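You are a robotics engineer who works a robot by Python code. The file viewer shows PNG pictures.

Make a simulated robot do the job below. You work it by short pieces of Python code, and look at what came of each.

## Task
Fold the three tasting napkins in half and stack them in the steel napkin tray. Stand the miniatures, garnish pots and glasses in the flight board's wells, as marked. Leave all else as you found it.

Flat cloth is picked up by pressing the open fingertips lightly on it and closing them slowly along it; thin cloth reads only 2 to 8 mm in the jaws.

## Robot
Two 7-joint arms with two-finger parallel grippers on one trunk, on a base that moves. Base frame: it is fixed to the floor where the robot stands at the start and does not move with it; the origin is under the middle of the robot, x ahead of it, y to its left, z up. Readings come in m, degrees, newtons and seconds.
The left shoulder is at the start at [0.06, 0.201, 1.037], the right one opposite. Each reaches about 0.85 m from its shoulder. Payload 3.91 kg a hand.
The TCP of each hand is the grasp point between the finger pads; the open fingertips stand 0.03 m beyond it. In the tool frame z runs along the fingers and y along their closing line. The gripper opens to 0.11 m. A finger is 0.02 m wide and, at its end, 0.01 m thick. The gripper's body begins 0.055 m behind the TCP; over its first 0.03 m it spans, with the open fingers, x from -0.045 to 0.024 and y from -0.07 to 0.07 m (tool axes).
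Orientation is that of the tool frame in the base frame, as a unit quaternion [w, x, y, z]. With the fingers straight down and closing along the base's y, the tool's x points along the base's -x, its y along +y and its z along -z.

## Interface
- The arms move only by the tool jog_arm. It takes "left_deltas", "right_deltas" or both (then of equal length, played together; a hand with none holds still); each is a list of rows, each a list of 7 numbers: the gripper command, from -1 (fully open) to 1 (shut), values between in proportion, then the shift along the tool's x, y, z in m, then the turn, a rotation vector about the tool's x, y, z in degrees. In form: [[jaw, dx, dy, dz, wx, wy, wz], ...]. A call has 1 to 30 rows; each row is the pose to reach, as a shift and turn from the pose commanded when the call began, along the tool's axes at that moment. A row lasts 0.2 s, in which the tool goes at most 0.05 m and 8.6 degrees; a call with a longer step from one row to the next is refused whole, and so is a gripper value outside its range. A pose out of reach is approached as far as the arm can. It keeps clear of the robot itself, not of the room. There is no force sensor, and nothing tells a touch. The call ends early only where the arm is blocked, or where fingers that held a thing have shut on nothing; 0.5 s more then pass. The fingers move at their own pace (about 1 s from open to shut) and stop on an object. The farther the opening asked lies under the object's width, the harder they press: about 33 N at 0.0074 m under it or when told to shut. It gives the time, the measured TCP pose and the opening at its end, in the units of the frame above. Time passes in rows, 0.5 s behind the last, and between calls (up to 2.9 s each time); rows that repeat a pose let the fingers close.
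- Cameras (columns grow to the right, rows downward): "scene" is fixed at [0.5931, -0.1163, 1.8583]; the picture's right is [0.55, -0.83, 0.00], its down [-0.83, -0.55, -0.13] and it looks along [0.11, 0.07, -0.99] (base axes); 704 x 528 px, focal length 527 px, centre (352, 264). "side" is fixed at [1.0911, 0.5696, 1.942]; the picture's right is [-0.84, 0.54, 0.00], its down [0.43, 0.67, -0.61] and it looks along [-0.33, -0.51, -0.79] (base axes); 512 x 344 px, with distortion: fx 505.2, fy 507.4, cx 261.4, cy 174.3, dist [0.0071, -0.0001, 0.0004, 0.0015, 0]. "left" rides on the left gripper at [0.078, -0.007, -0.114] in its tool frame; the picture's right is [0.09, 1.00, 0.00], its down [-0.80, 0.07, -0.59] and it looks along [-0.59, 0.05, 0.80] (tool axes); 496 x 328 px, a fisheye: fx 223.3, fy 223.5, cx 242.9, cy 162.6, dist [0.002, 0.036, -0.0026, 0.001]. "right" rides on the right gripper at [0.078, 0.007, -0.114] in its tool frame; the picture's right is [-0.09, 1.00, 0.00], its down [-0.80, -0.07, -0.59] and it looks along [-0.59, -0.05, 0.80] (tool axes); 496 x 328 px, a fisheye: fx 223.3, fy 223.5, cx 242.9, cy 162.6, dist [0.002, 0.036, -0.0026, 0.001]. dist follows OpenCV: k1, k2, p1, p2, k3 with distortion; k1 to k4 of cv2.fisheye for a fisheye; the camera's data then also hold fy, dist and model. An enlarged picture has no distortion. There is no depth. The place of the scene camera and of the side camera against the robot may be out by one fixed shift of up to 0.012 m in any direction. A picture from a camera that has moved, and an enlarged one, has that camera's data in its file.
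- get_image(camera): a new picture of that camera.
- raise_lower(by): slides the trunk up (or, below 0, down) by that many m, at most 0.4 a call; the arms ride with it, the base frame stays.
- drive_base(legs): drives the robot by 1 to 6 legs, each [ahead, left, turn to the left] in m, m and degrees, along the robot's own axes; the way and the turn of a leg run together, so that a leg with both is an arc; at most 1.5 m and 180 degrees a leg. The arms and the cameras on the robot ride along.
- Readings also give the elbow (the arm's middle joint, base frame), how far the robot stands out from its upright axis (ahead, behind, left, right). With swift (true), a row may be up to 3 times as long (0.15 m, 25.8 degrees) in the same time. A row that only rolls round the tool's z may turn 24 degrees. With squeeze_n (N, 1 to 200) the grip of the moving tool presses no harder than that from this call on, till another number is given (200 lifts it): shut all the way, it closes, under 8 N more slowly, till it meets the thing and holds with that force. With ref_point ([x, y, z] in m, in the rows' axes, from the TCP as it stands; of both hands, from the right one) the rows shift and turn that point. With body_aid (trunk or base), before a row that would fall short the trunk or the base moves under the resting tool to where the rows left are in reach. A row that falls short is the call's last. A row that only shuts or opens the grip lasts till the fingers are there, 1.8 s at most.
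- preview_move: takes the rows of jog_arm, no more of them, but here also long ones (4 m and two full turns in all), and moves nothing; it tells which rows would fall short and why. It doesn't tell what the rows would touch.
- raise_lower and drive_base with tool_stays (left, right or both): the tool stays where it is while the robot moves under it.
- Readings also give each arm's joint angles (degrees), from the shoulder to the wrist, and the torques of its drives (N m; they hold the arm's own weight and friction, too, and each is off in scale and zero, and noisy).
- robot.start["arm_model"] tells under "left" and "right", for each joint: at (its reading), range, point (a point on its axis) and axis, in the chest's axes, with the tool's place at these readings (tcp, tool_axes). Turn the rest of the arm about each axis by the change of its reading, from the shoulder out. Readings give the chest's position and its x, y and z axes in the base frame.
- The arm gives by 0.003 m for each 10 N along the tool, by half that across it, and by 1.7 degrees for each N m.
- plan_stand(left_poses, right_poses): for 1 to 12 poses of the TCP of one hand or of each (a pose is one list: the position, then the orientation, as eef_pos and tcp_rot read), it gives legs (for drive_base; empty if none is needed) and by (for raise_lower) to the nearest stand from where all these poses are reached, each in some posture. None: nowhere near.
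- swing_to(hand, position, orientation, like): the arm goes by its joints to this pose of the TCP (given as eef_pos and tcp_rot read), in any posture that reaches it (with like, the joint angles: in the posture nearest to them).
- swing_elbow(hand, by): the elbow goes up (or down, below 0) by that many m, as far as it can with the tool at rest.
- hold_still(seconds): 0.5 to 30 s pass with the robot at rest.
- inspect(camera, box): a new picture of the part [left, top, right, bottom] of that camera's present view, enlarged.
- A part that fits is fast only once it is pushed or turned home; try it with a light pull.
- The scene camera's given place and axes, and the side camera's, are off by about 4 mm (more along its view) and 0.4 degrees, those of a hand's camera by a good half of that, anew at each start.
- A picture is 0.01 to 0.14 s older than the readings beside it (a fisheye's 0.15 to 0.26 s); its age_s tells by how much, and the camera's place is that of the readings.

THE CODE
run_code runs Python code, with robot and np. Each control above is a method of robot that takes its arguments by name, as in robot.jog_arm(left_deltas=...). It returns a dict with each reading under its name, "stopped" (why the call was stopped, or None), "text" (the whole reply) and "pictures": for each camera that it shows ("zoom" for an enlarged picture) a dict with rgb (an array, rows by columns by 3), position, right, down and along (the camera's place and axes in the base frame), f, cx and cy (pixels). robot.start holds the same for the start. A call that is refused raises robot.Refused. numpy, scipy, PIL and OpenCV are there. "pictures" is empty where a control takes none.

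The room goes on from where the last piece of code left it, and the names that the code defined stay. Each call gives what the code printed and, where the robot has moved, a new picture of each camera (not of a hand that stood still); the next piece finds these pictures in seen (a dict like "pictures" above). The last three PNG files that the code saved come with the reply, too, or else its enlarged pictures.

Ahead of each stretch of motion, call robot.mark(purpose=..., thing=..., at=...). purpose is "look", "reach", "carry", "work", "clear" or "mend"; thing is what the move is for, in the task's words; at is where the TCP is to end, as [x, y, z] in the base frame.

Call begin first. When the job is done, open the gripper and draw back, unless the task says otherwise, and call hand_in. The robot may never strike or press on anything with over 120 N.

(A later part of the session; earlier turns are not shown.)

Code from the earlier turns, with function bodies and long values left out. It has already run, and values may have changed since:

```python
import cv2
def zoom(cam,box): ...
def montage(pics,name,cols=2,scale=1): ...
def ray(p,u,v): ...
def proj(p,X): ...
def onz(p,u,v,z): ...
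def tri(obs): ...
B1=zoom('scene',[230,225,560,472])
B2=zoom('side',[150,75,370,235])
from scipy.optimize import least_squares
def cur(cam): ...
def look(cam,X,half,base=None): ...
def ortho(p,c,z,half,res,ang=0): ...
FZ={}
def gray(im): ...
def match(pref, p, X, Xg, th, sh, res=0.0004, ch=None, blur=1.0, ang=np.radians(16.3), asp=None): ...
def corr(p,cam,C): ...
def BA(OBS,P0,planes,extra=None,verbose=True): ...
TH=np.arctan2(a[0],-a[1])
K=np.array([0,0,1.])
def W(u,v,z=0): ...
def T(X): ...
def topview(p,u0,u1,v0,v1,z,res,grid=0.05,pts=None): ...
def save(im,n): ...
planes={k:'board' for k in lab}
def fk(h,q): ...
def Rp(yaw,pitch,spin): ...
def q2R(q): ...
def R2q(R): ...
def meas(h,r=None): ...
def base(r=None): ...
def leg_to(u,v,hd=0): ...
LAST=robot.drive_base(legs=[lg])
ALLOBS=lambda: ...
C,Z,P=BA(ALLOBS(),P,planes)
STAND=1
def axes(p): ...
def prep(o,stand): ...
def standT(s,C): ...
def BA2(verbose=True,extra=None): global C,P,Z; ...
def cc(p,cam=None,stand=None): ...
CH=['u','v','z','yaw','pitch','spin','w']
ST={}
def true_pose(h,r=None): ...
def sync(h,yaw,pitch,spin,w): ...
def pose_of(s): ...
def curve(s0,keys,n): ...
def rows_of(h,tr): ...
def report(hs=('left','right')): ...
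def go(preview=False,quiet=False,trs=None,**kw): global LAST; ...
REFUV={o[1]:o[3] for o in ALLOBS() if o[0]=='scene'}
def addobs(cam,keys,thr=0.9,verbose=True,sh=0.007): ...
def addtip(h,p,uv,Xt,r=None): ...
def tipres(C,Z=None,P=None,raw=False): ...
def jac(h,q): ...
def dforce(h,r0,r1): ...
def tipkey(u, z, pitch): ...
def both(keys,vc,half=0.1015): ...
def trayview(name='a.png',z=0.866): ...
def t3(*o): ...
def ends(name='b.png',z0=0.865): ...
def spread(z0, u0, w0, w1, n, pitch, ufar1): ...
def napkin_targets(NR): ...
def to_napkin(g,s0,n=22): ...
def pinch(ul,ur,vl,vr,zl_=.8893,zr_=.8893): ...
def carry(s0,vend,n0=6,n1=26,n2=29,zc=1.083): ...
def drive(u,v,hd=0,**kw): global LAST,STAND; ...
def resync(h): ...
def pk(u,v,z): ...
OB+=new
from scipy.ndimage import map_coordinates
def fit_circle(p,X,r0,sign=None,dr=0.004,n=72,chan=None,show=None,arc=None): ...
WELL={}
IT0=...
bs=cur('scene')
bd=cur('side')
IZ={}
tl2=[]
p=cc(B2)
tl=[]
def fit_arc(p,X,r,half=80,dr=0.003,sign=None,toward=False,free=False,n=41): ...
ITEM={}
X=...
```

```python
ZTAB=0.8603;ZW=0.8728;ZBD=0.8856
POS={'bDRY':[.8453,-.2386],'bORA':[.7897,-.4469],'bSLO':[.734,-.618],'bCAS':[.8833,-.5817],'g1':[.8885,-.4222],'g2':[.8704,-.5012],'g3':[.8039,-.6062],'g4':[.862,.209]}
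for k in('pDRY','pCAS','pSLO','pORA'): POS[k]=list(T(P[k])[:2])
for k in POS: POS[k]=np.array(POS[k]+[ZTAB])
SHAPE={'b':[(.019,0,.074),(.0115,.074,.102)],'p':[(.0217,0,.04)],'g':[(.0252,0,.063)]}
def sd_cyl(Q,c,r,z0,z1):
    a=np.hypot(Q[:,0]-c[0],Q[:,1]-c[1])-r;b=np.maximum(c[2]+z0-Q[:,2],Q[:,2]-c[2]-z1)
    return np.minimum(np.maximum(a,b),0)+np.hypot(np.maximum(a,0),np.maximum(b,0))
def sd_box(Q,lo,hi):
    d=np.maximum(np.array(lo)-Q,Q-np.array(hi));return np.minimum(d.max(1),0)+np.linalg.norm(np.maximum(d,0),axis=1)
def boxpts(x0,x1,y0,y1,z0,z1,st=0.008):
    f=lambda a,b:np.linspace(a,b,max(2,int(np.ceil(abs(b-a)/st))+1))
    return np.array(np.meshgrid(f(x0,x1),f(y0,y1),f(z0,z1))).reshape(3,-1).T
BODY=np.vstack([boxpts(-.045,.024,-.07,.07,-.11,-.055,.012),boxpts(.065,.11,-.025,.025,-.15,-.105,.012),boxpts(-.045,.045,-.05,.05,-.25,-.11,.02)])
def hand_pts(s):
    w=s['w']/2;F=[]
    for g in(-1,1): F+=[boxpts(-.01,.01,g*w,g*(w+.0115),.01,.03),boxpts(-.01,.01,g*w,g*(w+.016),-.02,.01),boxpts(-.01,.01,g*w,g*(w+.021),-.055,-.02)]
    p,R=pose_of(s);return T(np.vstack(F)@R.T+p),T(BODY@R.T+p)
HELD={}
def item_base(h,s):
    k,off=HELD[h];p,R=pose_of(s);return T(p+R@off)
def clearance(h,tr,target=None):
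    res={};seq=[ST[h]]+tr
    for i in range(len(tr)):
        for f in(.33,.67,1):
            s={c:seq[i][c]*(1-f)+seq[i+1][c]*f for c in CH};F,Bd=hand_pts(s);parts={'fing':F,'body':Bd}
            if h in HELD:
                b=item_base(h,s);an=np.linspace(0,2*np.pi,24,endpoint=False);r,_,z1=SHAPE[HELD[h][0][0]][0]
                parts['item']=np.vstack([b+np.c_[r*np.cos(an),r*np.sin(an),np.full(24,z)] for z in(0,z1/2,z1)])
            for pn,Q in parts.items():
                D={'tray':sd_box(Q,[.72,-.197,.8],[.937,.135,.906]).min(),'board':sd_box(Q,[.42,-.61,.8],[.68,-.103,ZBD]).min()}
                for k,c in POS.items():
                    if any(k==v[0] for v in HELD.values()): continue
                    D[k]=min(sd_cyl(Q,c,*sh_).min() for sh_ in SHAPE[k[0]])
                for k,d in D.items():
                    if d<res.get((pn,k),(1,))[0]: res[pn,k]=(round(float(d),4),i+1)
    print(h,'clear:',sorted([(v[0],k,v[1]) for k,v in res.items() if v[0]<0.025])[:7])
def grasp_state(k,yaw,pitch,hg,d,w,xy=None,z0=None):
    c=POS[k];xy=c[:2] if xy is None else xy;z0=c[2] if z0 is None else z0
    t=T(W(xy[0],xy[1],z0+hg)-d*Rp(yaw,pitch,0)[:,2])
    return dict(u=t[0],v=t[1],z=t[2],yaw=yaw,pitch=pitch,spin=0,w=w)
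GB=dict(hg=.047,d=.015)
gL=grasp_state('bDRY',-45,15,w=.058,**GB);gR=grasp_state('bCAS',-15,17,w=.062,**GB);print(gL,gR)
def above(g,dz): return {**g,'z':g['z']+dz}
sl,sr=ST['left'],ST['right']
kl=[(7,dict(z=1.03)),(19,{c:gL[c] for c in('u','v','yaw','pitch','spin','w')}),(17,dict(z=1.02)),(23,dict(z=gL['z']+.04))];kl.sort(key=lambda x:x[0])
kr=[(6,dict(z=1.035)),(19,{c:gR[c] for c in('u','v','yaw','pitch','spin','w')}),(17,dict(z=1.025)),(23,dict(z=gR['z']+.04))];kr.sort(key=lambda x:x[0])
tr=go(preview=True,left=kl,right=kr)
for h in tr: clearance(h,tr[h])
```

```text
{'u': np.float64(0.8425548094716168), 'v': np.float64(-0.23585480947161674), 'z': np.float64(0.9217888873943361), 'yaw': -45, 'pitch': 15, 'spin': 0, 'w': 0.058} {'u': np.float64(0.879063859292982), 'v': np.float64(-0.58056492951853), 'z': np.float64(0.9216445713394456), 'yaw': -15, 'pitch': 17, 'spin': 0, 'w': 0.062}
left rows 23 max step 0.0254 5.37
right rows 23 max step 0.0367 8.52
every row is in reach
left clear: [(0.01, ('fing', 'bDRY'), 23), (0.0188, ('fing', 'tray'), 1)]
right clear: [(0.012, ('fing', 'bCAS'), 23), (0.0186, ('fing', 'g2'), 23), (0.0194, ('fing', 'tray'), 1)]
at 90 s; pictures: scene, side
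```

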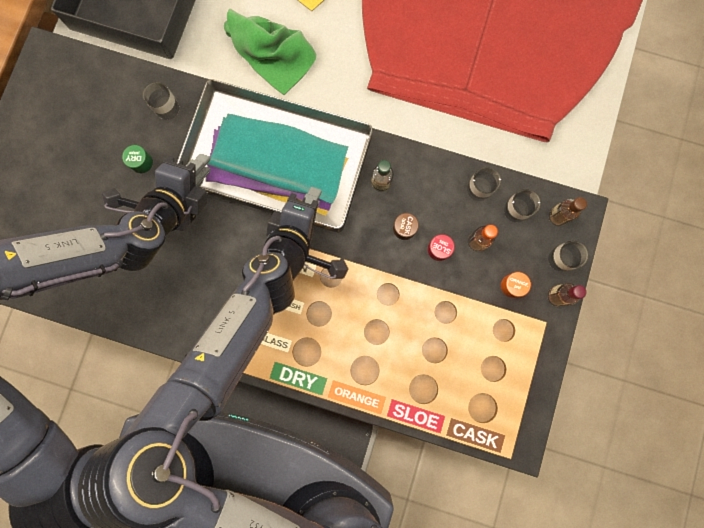

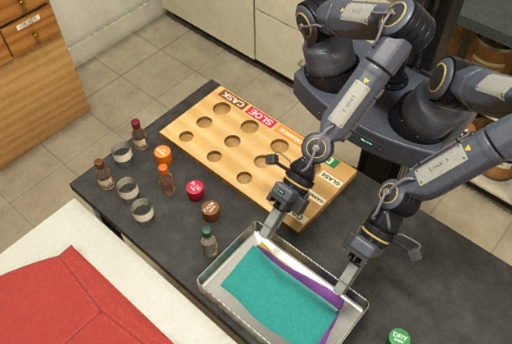

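```python
robot.mark(purpose='reach',thing='dry gin and cask gin miniatures',at=list(W(gR['u'],gR['v'],gR['z'])))
_=go(left=kl,right=kr)
print(T(np.array(LAST['left_elbow'])),T(np.array(LAST['right_elbow'])))
def ring(im,p,c,r,z,col=(0,255,0),sc=1,n=36):
    an=np.linspace(0,2*np.pi,n,endpoint=False)
    for q in proj(p,W(c[0],c[1],z)+np.c_[r*np.cos(an),r*np.sin(an),np.zeros(n)]): cv2.circle(im,(int((q[0]*sc-.5)*16),int((q[1]*sc-.5)*16)),20,col,-1,cv2.LINE_AA,4)
def handzoom(h,X,half=60):
    z=look(h,X,half);z['stand']=STAND;return z
def show_item(h,k,half=75):
    c=POS[k];z=handzoom(h,W(c[0],c[1],c[2]+.03),half);im=cv2.resize(z['rgb'],None,fx=1.4,fy=1.4,interpolation=cv2.INTER_CUBIC)
    for r,z0,z1 in SHAPE[k[0]]:
        ring(im,cc(z),c,r,c[2]+z0,sc=1.4);ring(im,cc(z),c,r,c[2]+z1,(0,255,255),sc=1.4)
    return z,im
zl,a=show_item('left','bDRY');zr,b=show_item('right','bCAS');montage([a,b],'a.png',2)
```

```text
left TCP [ 0.846  -0.2345  0.9615] err mm [ 3.5  1.4 -0.3] rot err [ 0.2  -0.06  0.02] open 0.0584 q [-10.9, 74.3, 26.1, 44.4, -43.3, 61.9, -9.2] tau [-6.88, -22.69, 3.05, -4.78, 0.01, -0.25, -0.08]
right TCP [ 0.883  -0.5788  0.9622] err mm [3.9 1.8 0.6] rot err [ 0.19 -0.08  0.04] open 0.0624 q [9.9, 61.8, -12.6, 41.9, -9.1, 54.5, 2.0] tau [-7.27, -19.89, -1.22, -6.94, -0.21, -0.45, -0.07]
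stopped None clock 95.6 chest z 1.1261
[ 0.5588 -0.0171  1.233 ] [ 0.5312 -0.496   1.259 ]
at 96 s; pictures: scene, right, left, side, a.png
```

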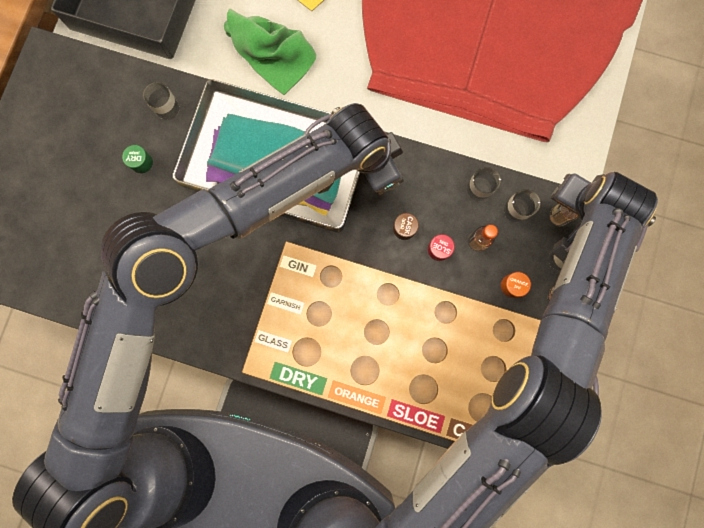

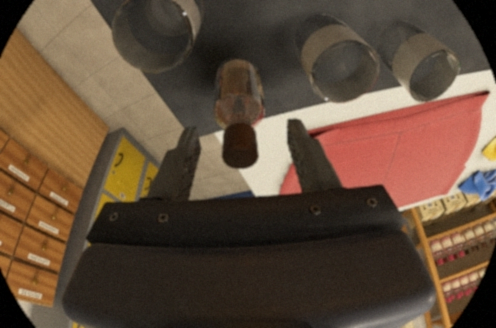

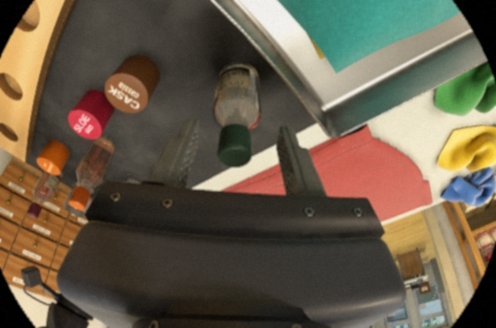

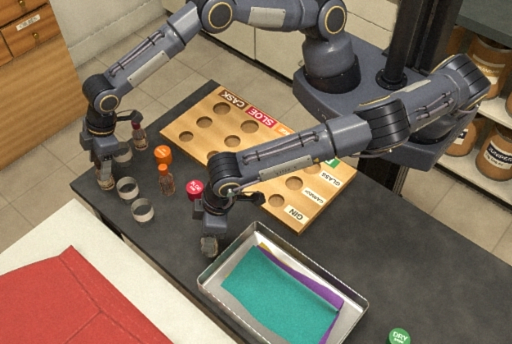

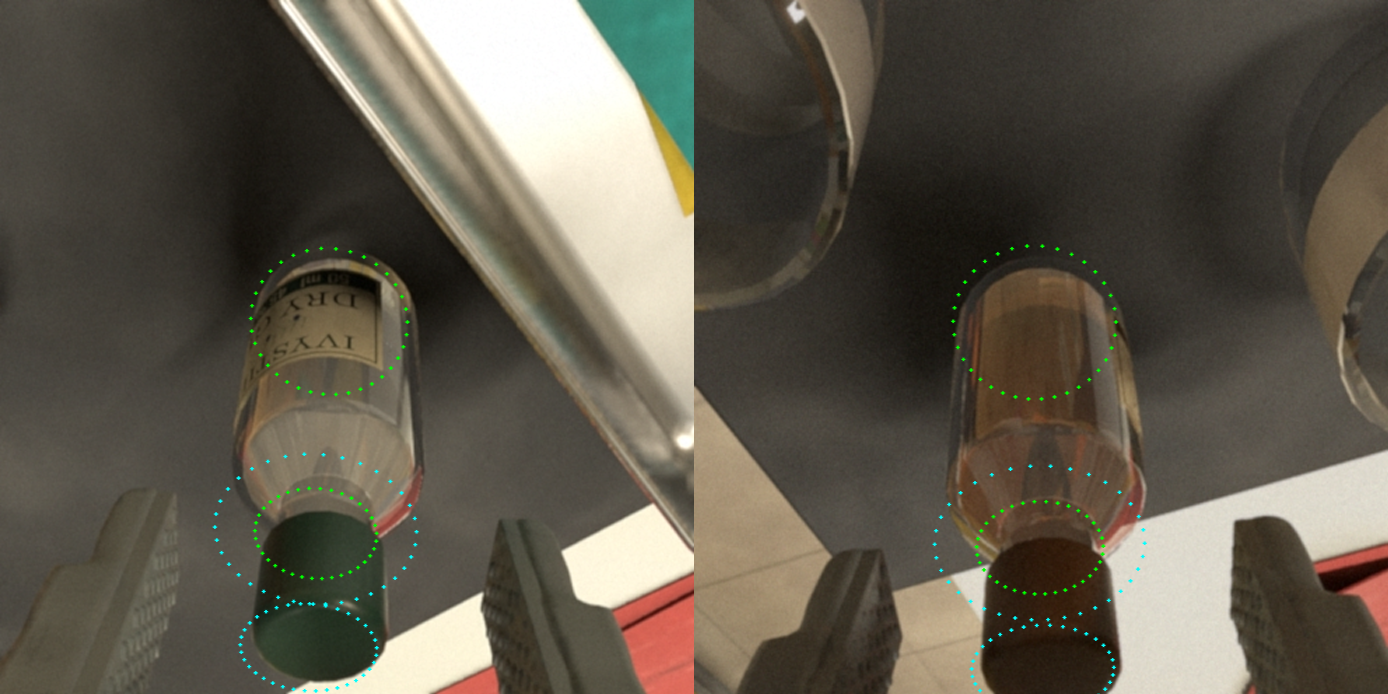

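```python
def addpots(h,keys,sh=0.006,thr=.8):
    b=cur(h);out=[]
    for k in keys:
        X=P[k];q=proj(cc(b,h),X)[0]
        if not(8<q[0]<488 and 5<q[1]<200): continue
        dist=np.linalg.norm(X-b['position']);z=look(h,X,int(np.clip(223*0.035/dist,30,70)),b);z['stand']=STAND
        ref=FZ['scene',k];Xr=onz(cc(ref),*REFUV[k],X[2])
        Y,s_=match(cc(ref),cc(z),Xr,X,0.014,sh,res=0.0002,blur=2)
        print(h,k,np.round(T(Y-X)*1e3,1),round(float(s_),2),round(dist,2))
        if s_>thr: out.append(prep((h,k,z,proj(cc(z),Y)[0],0.0003+0.001*dist),STAND))
    return out
RW={'b':.0206,'p':.0231,'g':.026}
def addwells(h,keys,show=None,dr=0.004):
    b=cur(h);out=[]
    for k in keys:
        X=P['w'+k];q=proj(cc(b,h),X)[0]
        if not(8<q[0]<488 and 0<q[1]<200): continue
        dist=np.linalg.norm(X-b['position']);z=look(h,X,int(np.clip(223*0.04/dist,30,70)),b);z['stand']=STAND
        Y,r,e_=fit_circle(cc(z),X,RW[k[0]],sign=1,dr=dr,show=show)
        print(h,k,np.round(T(Y-X)*1e3,1),round(r,4),round(e_,2),round(dist,2))
        if e_<0.3 and abs(r-RW[k[0]])<0.0007: out.append(prep((h,'w'+k,z,proj(cc(z),Y)[0],0.0003+0.001*dist),STAND))
    return out
sh=[]
new=addpots('left',['pCAS','pSLO','pORA'])+addwells('left',['bORA','bSLO','bCAS'],sh)
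OB+=new;s=BA2(extra=tipres)
for h in('left','right'): resync(h)
for k in WELL: WELL[k]=T(P['w'+k])
for h,k in(('left','bDRY'),('right','bCAS')):
    z={'left':zl,'right':zr}[h];X=W(*POS[k][:2],ZTAB+.002)
    A,r,e_=fit_arc(cc(z),X,.0182,80,toward=True);print(h,'base arc',np.round((T(A)-POS[k])*1e3,1),e_)
    A,r,e_=fit_arc(cc(z),W(*POS[k][:2],.9605),.0108,85);print(h,'cap arc',np.round((T(A)-POS[k])*1e3,1),e_)
zl,a=show_item('left','bDRY');zr,b=show_item('right','bCAS');montage([a,b],'a.png',2)
print(ST,T(P['pCAS']))
```

```text
left pCAS [0.3 2.1 0. ] 0.89 0.21
left pSLO [0.4 2.4 0. ] 0.88 0.26
left pORA [0.7 2.7 0. ] 0.9 0.4
left bORA [0.8 1.6 0. ] 0.0206 0.12 0.25
left bSLO [0.9 1.7 0. ] 0.0206 0.27 0.33
cost 29.0 obs 105
scene [ 1.1318 -2.0146  4.5961] [ 0.4082 -0.0044  0.1758]
side [ 1.6022 -1.1227 -0.6232] [ 0.1251 -0.2722  0.045 ]
left [ 3.5477  0.3778 -6.4106] [ 0.1091 -0.0335 -0.0336]
right [-0.0623 -2.3261  2.4218] [ 0.2231  0.1868 -0.0948]
shift [ 4.4814  2.9859 -1.9869] {'board': (np.float64(0.8857), np.float64(0.0013)), 'cloth': (np.float64(0.8623), np.float64(0.0013)), 'pot': (np.float64(0.9001), np.float64(0.0014))}
stand 1 [-1.503   0.6446] -0.10981457652531978 [0.7881 1.0467]
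stand 2 [-1.1824 -0.8958] -0.039347022007286576 [1.5719 2.3527]
stand 3 [1.6501 0.2075] -0.053881003429037615 [1.1551 1.7583]
left base arc [2.9 0.5 2. ] 0.5858683381654729
left cap arc [  1.1  -0.1 100.2] 0.08112520180436361
right base arc [ 2.6 -1.3  2. ] 0.1700103657117768
right cap arc [ -2.6   0.9 100.2] 0.764144356309713
{'left': {'u': np.float64(0.8457143459578655), 'v': np.float64(-0.23580569936384885), 'z': np.float64(0.9615), 'yaw': -45.0, 'pitch': 15.0, 'spin': 0.0, 'w': 0.058}, 'right': {'u': np.float64(0.8822287816138337), 'v': np.float64(-0.5802003799103493), 'z': np.float64(0.9622), 'yaw': -15.0, 'pitch': 17.0, 'spin': 0.0, 'w': 0.062}} [ 0.7713 -0.307   0.9001]
at 96 s; pictures: a.png
```

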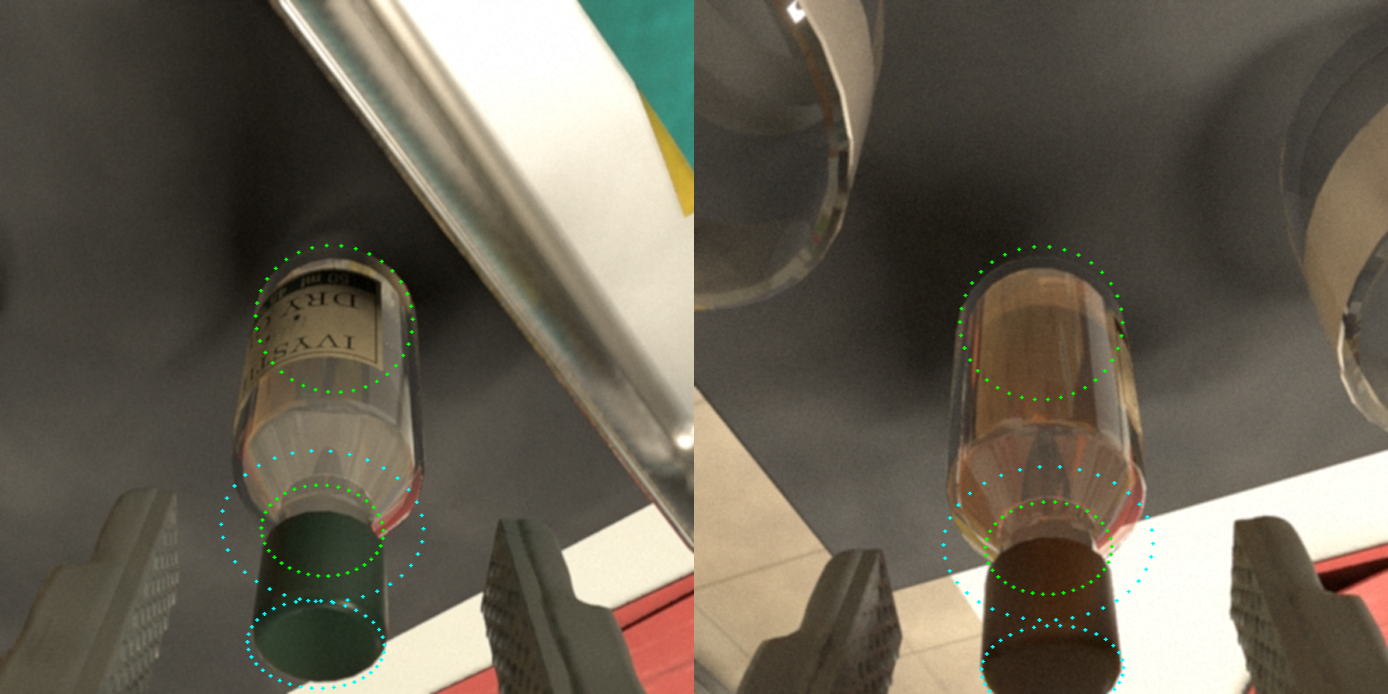

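```python
GB=dict(hg=.043,d=.017)
gL=grasp_state('bDRY',-45,15,w=.058,**GB);gR=grasp_state('bCAS',-15,17,w=.062,**GB)
def down_close(g,n=5):
    return [(2,dict(u=g['u'],v=g['v'])),(n,dict(z=g['z'],w=g['w'])),(n+1,dict(w=0))]
kl=down_close(gL);kr=down_close(gR)
for h,k in(('left',kl),('right',kr)): clearance(h,curve(ST[h],k,6)[:5])
robot.mark(purpose='reach',thing='dry gin and cask gin miniatures',at=list(W(gR['u'],gR['v'],gR['z'])))
_=go(left=kl,right=kr,squeeze_n=16)
def attach(h,k):
    ST[h]['w']=LAST[h+'_opening'];p,R=true_pose(h);off=R.T@(W(*POS[k])-p);print(h,k,'offset in tool',off*1e3);off[1]=0;HELD[h]=(k,off)
zl,a=show_item('left','bDRY');zr,b=show_item('right','bCAS');montage([a,b],'a.png',2)
```

```text
left clear: [(0.0022, ('fing', 'tray'), 5), (0.0082, ('fing', 'bDRY'), 1), (0.0131, ('body', 'bDRY'), 5)]
right clear: [(0.0072, ('fing', 'g2'), 5), (0.0112, ('fing', 'bCAS'), 1), (0.0129, ('body', 'bCAS'), 5)]
left TCP [ 0.8427 -0.2361  0.92  ] err mm [ 0.5 -0.6  0.3] rot err [-0.02  0.07  0.14] open 0.0378 q [-9.7, 77.2, 24.8, 46.1, -43.8, 57.2, -8.5] tau [-6.95, -22.89, 3.13, -3.9, 0.1, -0.22, -0.03]
right TCP [ 0.8788 -0.5813  0.9193] err mm [ 0.3 -0.9 -0.3] rot err [-0.17  0.26 -0.22] open 0.038 q [11.1, 64.8, -12.9, 43.6, -9.2, 49.7, 2.2] tau [-7.98, -19.38, -0.92, -5.9, -0.04, -0.23, -0.05]
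stopped None clock 98.6 chest z 1.1261
at 99 s; pictures: scene, right, left, side, a.png
```

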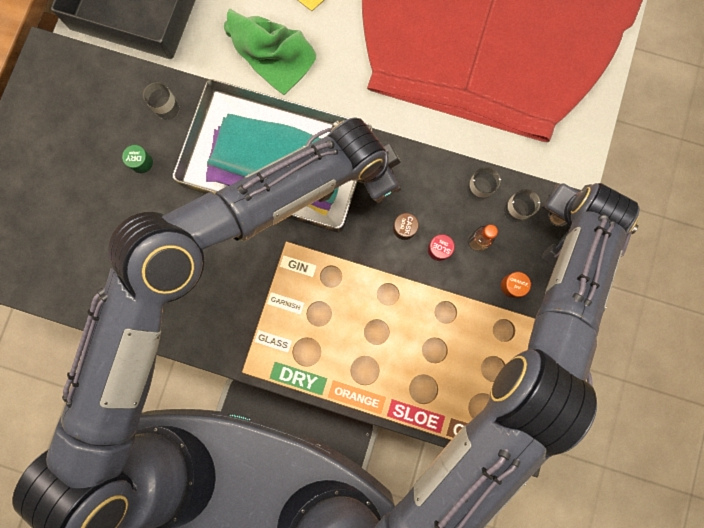

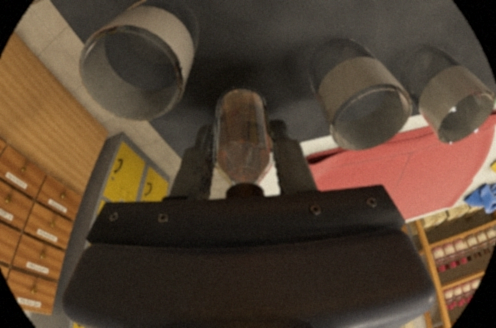

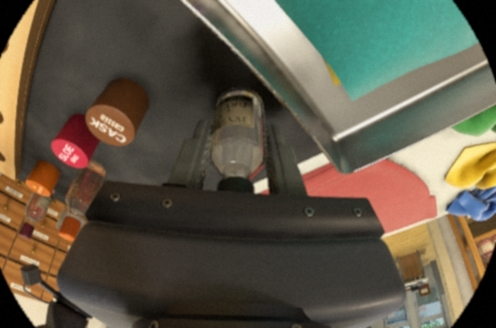

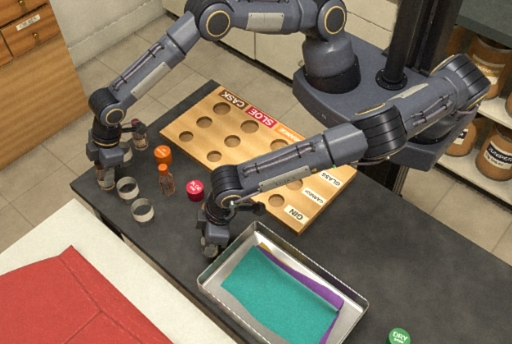

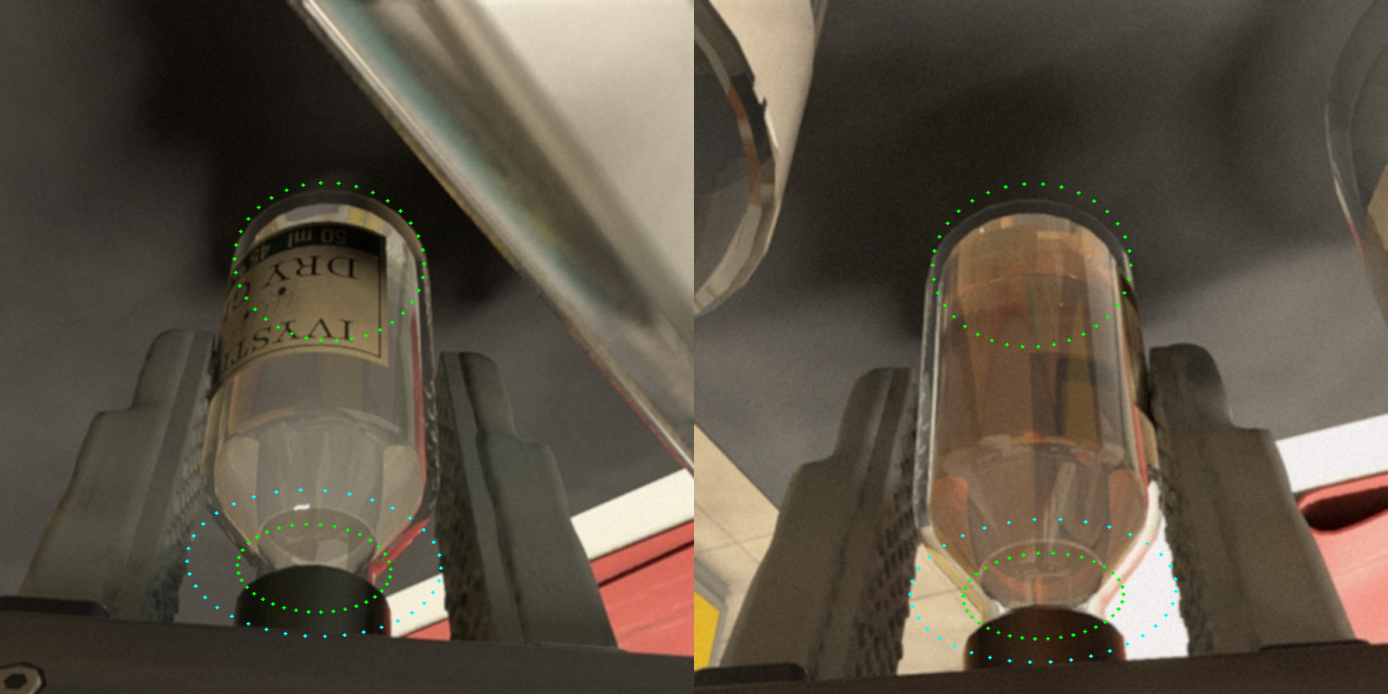

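```python
attach('left','bDRY');attach('right','bCAS')
def place_state(h,xy,zb,yaw=None):
    s=dict(ST[h]);s['yaw']=s['yaw'] if yaw is None else yaw
    t=T(W(xy[0],xy[1],zb)-Rp(s['yaw'],s['pitch'],s['spin'])@HELD[h][1]);s.update(u=t[0],v=t[1],z=t[2],w=0);return s
def carry_keys(h,g,zb_top,n_up,n_xy0,n_xy1,n_dn,n):
    s=ST[h];zt=s['z']+zb_top-item_base(h,s)[2]
    ks=[(n_xy0,dict(u=s['u'],v=s['v'],yaw=s['yaw'])),(n_up,dict(z=zt)),(n_dn,dict(z=zt-.003)),(n_xy1,dict(u=g['u'],v=g['v'],yaw=g['yaw'])),(n,dict(z=g['z']))]
    return sorted(ks,key=lambda x:x[0])
def plan(target=None,**hk):
    n=int(round(max(k[-1][0] for k in hk.values())));trs={h:curve(ST[h],k,n) for h,k in hk.items()}
    for h in trs: clearance(h,trs[h])
    if HELD:
        for h in trs:
            if h in HELD and not any('w' in d for _,d in hk[h]):
                for s in trs[h]: s['w']=0
    go(preview=True,trs=trs);return trs
def run(trs,**kw):
    w={h:ST[h]['w'] for h in trs};go(trs=trs,**kw)
    for h in trs:
        if h in HELD and ST[h]['w']==0: ST[h]['w']=LAST[h+'_opening']
pL=place_state('left',WELL['bDRY'],ZBD+.006);pR=place_state('right',WELL['bCAS'],ZBD+.006)
trs=plan(left=carry_keys('left',pL,.925,6,3,15,11,17),right=carry_keys('right',pR,.945,6,3,15,11,17))
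```

```text
left bDRY offset in tool [11.9461  0.1088 58.6031]
right bCAS offset in tool [12.7813  1.0307 57.7672]
left clear: [(0.006, ('item', 'board'), 17), (0.0093, ('fing', 'tray'), 1), (0.0168, ('item', 'tray'), 11)]
right clear: [(0.006, ('item', 'board'), 17), (0.0178, ('fing', 'g2'), 1), (0.0212, ('item', 'g3'), 8)]
left rows 17 max step 0.0257 0
right rows 17 max step 0.0306 0
every row is in reach
at 99 s; pictures: scene, side
```

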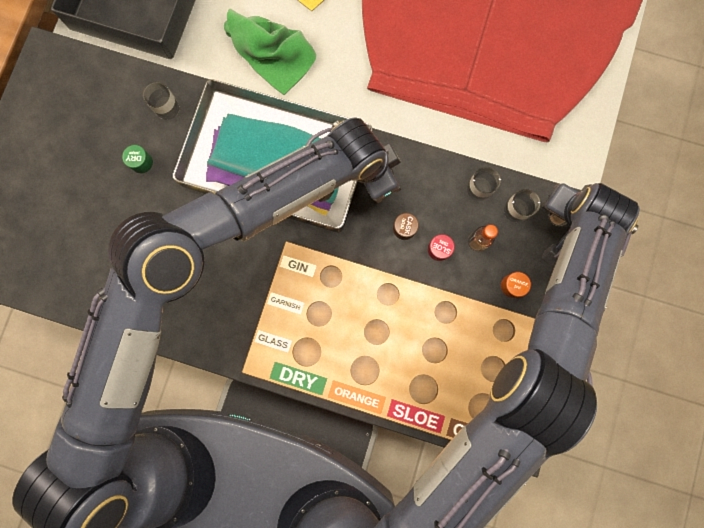

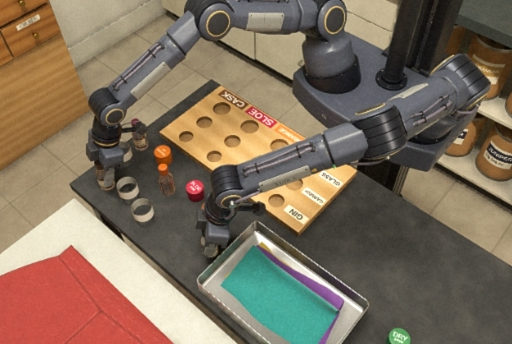

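```python
robot.mark(purpose='carry',thing='dry gin and cask gin miniatures',at=list(W(pR['u'],pR['v'],pR['z']-.019)))
run(trs)
def cur_base(h):
    p,R=true_pose(h);return T(p+R@HELD[h][1])
def show_hover(h,wk,half=50):
    b=cur_base(h);X=W(*WELL[wk]);r=SHAPE[wk[0]][0][0];ims=[];zs=[]
    print(h,'foot - well mm',np.round((b-WELL[wk])*1e3,1))
    for cam in(h,'side'):
        z=handzoom(h,X,half) if cam==h else look('side',X+K*.015,43);sc=1.3
        im=cv2.resize(z['rgb'],None,fx=sc,fy=sc,interpolation=cv2.INTER_CUBIC)
        ring(im,cc(z),WELL[wk],RW[wk[0]],ZBD,(0,0,255),sc,24);ring(im,cc(z),b,r,b[2],(0,255,0),sc,24);ims.append(im);zs.append(z)
    return zs,ims
zL,a=show_hover('left','bDRY');zR,b=show_hover('right','bCAS');montage(a+b,'a.png',2)
```

```text
left TCP [ 0.6375 -0.2011  0.9512] err mm [ 0.  -0.9 -0.1] rot err [0.05 0.16 0.03] open 0.0378 q [-11.3, 47.5, 18.8, 104.7, -52.1, 34.4, 22.1] tau [-5.19, -16.2, 3.34, -4.02, -0.17, -0.38, -0.01]
right TCP [ 0.6361 -0.5325  0.9505] err mm [ 0.1 -0.8 -0.1] rot err [-0.05  0.34 -0.09] open 0.038 q [-1.7, 28.8, -24.1, 112.9, -20.2, 17.9, 12.6] tau [-4.85, -11.1, -0.83, -4.62, -0.17, -0.56, -0.03]
stopped None clock 102.3 chest z 1.1252
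left foot - well mm [-0.1 -0.8  5.9]
right foot - well mm [-0.3 -0.9  5.8]
at 102 s; pictures: scene, right, left, side, a.png
```

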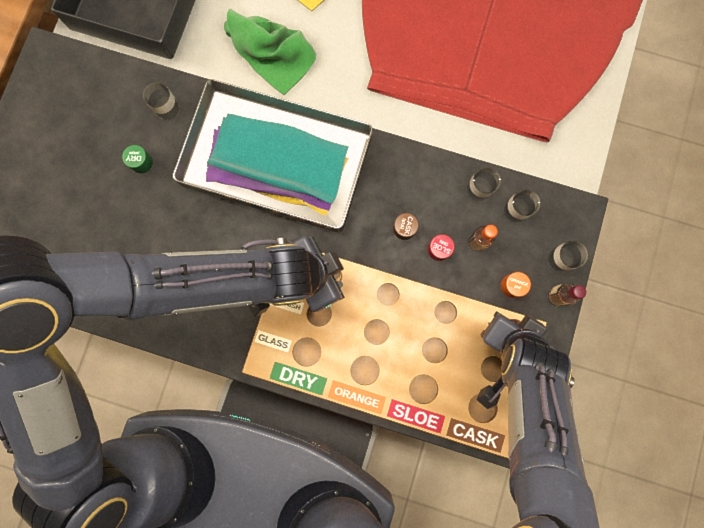

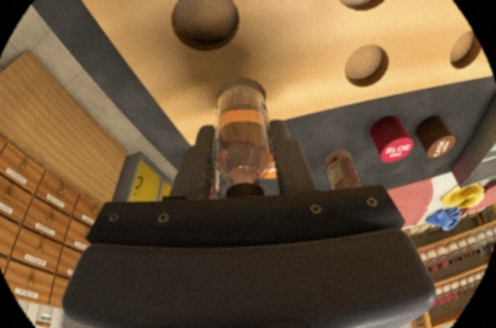

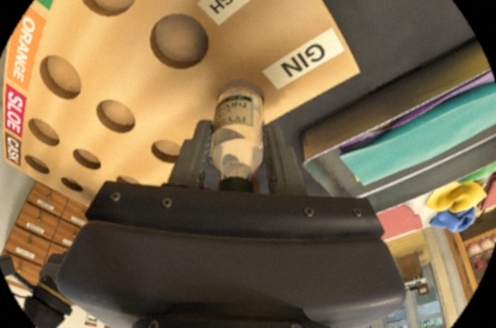

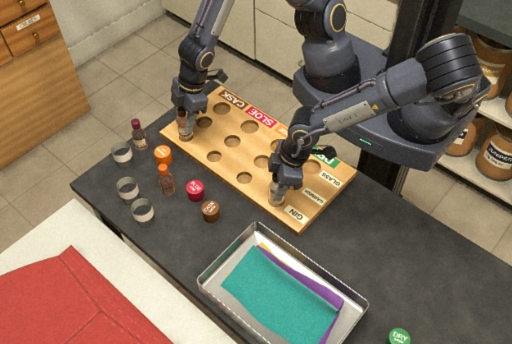

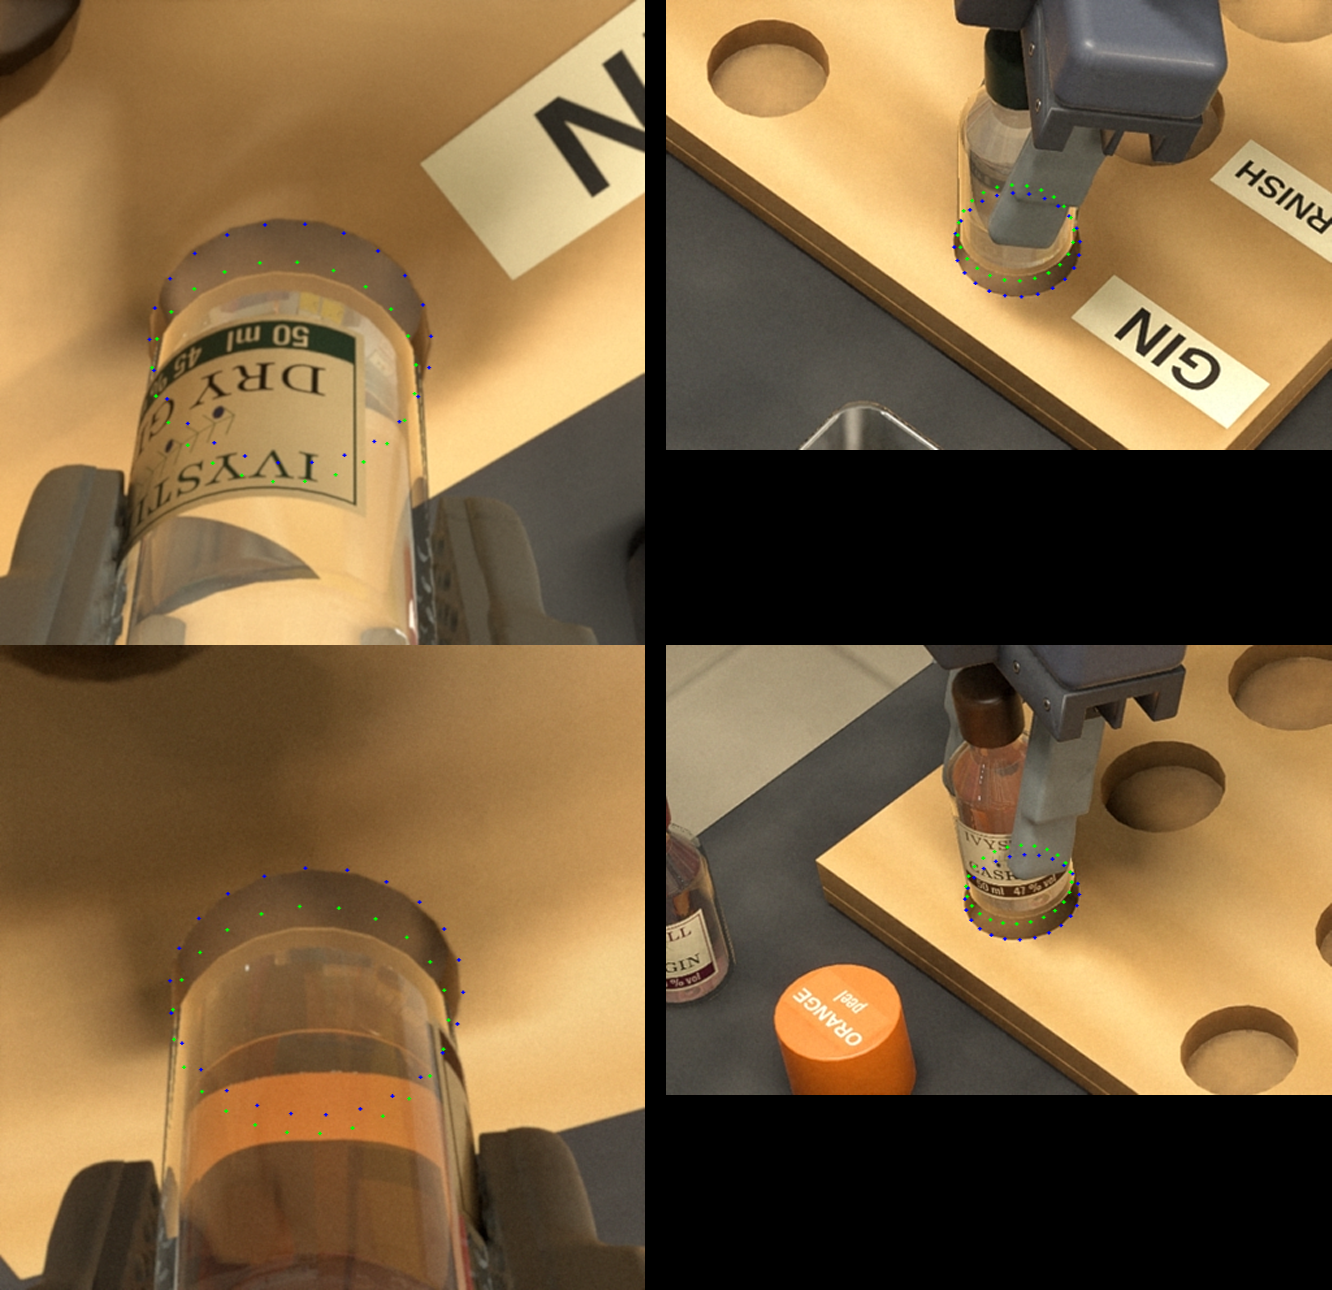

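```python
def vstrip(p,b,r,z0=-0.03,z1=0.05,res=0.0002,wk=None):
    c=W(*b);d=(c-p['position'])*[1,1,0];D=np.linalg.norm(d);d/=D;n=np.array([d[1],-d[0],0])
    xs=np.arange(-r-.008,r+.008,res)+res/2;zs=np.arange(z1,z0,-res)
    XX,ZZ=np.meshgrid(xs,zs);Q=c+XX[...,None]*n+ZZ[...,None]*K
    uv=(proj(p,Q.reshape(-1,3))-.5).reshape(*XX.shape,2).astype(np.float32)
    im=cv2.remap(p['rgb'],uv[...,0],uv[...,1],cv2.INTER_CUBIC).copy()
    re=r/np.sqrt(1-(r/D)**2)
    for x in(-re,re):
        j=int(round((x-xs[0])/res));im[::10,j]=(0,255,0);im[1::10,j]=(0,255,0);im[2::10,j]=(0,255,0)
    return im,T(n)[:2]
sh=[]
new=addwells('left',['pDRY','pORA','gORA','pSLO','gSLO'],sh)+addobs('left',['GIN'])+addwells('right',['pCAS','bSLO','bORA'],sh)+addpots('right',['pSLO','pCAS'])
OB+=new;s=BA2(extra=tipres)
for k in WELL: WELL[k]=T(P['w'+k])
for h in('left','right'): resync(h)
ims=[]
for h,zz,wk in(('left',zL,'bDRY'),('right',zR,'bCAS')):
    b=cur_base(h);print(h,(b-WELL[wk])*1e3)
    A,r,e_=fit_arc(cc(zz[0]),W(*WELL[wk]),RW['b'],75,toward=True,dr=.002);print('well in hand cam',np.round((T(A)-WELL[wk])*1e3,1),e_)
    A,r,e_=fit_arc(cc(zz[1]),W(*WELL[wk]),RW['b'],85,toward=True,dr=.002);print('well in side cam',np.round((T(A)-WELL[wk])*1e3,1),e_)
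    for z in zz:
        im,n=vstrip(cc(z),b,.019);ims.append(im);print(n)
montage(ims,'a.png',4,1.3)
```

```text
left pDRY [0.4 0.4 0. ] 0.0228 0.09 0.17
left pORA [0.5 2.4 0. ] 0.0228 0.08 0.24
left gORA [1.6 2.  0. ] 0.0257 0.13 0.25
left pSLO [0.4 4.  0. ] 0.0227 0.09 0.33
left gSLO [1.7 3.8 0. ] 0.0257 0.15 0.34
left GIN [-0.3 -0.4  0. ] 0.86 0.18
right pCAS [ 1.4 -0.   0. ] 0.0227 0.14 0.16
right bSLO [-0.1 -2.6  0. ] 0.0202 0.08 0.2
right bORA [-0.  -5.1  0. ] 0.0201 0.16 0.26
right pSLO [-2.5 -3.4  0. ] 0.82 0.28
right pCAS [-2.8 -5.   0. ] 0.84 0.34
cost 38.0 obs 115
scene [ 1.3246 -2.0245  5.0773] [ 0.429  -0.0647  0.1555]
side [ 1.7037 -1.0503 -0.3219] [ 0.1101 -0.2512 -0.0053]
left [ 3.4685  0.1811 -5.2208] [ 0.1393 -0.0098 -0.0496]
right [-0.0361 -2.2911  2.5128] [ 0.2789  0.1734 -0.1071]
shift [ 4.798   2.3235 -3.6714] {'board': (np.float64(0.8842), np.float64(0.0012)), 'cloth': (np.float64(0.8613), np.float64(0.0012)), 'pot': (np.float64(0.8984), np.float64(0.0012))}
stand 1 [-1.4613  0.6681] -0.10498812829431046 [0.774  1.0207]
stand 2 [-0.8853 -1.0053] -0.04583871268963668 [1.5436 2.3341]
stand 3 [0.7246 1.123 ] -0.03392999517896131 [0.9038 1.1846]
left [-1.2402  0.1032  7.3329]
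well in hand cam [-0.9  0.6  0. ] 0.06318213904602486
well in side cam [ 0.1 -0.2  0. ] 0.1234515334806955
[-0.6826 -0.7308]
[-0.6215  0.7834]
right [-1.4359 -0.281   7.315 ]
well in hand cam [-0.2  0.1  0. ] 0.08511026095143169
well in side cam [ 0.2 -0.   0. ] 0.07281541789863274
[-0.3205 -0.9472]
[-0.8084  0.5886]
at 102 s; pictures: a.png
```

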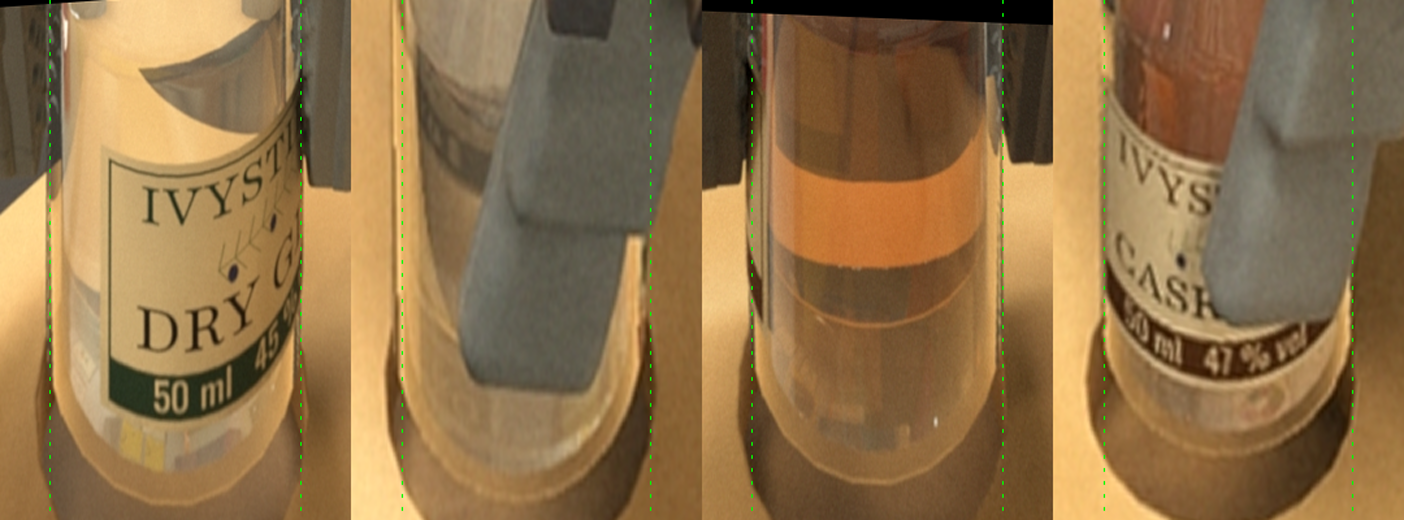

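```python
ZTAB=0.859;ZBD=Z['board'];ZW=ZTAB+.012
for k in POS: POS[k][2]=ZTAB
def nudge(h,d):
    p,R=true_pose(h);HELD[h]=(HELD[h][0],HELD[h][1]+R.T@W(*d))
nudge('left',(.0009,-.0009,-.0013));nudge('right',(.0005,.0003,-.0013))
def insert_keys(h,wk,n=5,dz=-.0005,trim=(0,0)):
    resync(h);b=cur_base(h);s=ST[h];d=WELL[wk][:2]+trim-b[:2];print(h,'trim',d*1e3,'down',ZW+dz-b[2])
    return [(1,dict(u=s['u']+d[0],v=s['v']+d[1],w=0)),(n,dict(z=s['z']+ZW+dz-b[2],w=0))]
r1=LAST
kl=insert_keys('left','bDRY');kr=insert_keys('right','bCAS')
robot.mark(purpose='carry',thing='dry gin and cask gin miniatures',at=list(W(pR['u'],pR['v'],.931)))
run({'left':curve(ST['left'],kl,5),'right':curve(ST['right'],kr,5)})
for h in('left','right'): print(h,dforce(h,r1,LAST))
zL,a=show_hover('left','bDRY');zR,b=show_hover('right','bCAS');montage(a+b,'a.png',2)
```

```text
left trim [0.3402 0.7968] down -0.019693117165855645
right trim [ 0.9359 -0.019 ] down -0.019695166623664107
left TCP [ 0.6368 -0.1986  0.932 ] err mm [-0.1  0.6  0.5] rot err [0.07 0.01 0.17] open 0.0378 q [-11.8, 49.6, 16.6, 105.0, -54.2, 31.6, 23.7] tau [-5.22, -16.31, 3.16, -3.36, -0.19, -0.41, -0.01]
right TCP [ 0.6357 -0.5309  0.9311] err mm [-0.6  0.5  0.3] rot err [-0.31 -0.17 -0.09] open 0.038 q [-1.1, 31.9, -24.6, 113.4, -20.4, 13.6, 13.2] tau [-4.73, -11.68, -1.02, -4.28, -0.18, -0.52, -0.05]
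stopped None clock 103.6 chest z 1.1252
left [ 1.4096 -0.8909 -0.7686]
right [ 1.6996  0.0435 -2.0788]
left foot - well mm [  0.    0.6 -13.2]
right foot - well mm [ -0.    0.3 -13.3]
at 104 s; pictures: scene, right, left, side, a.png
```

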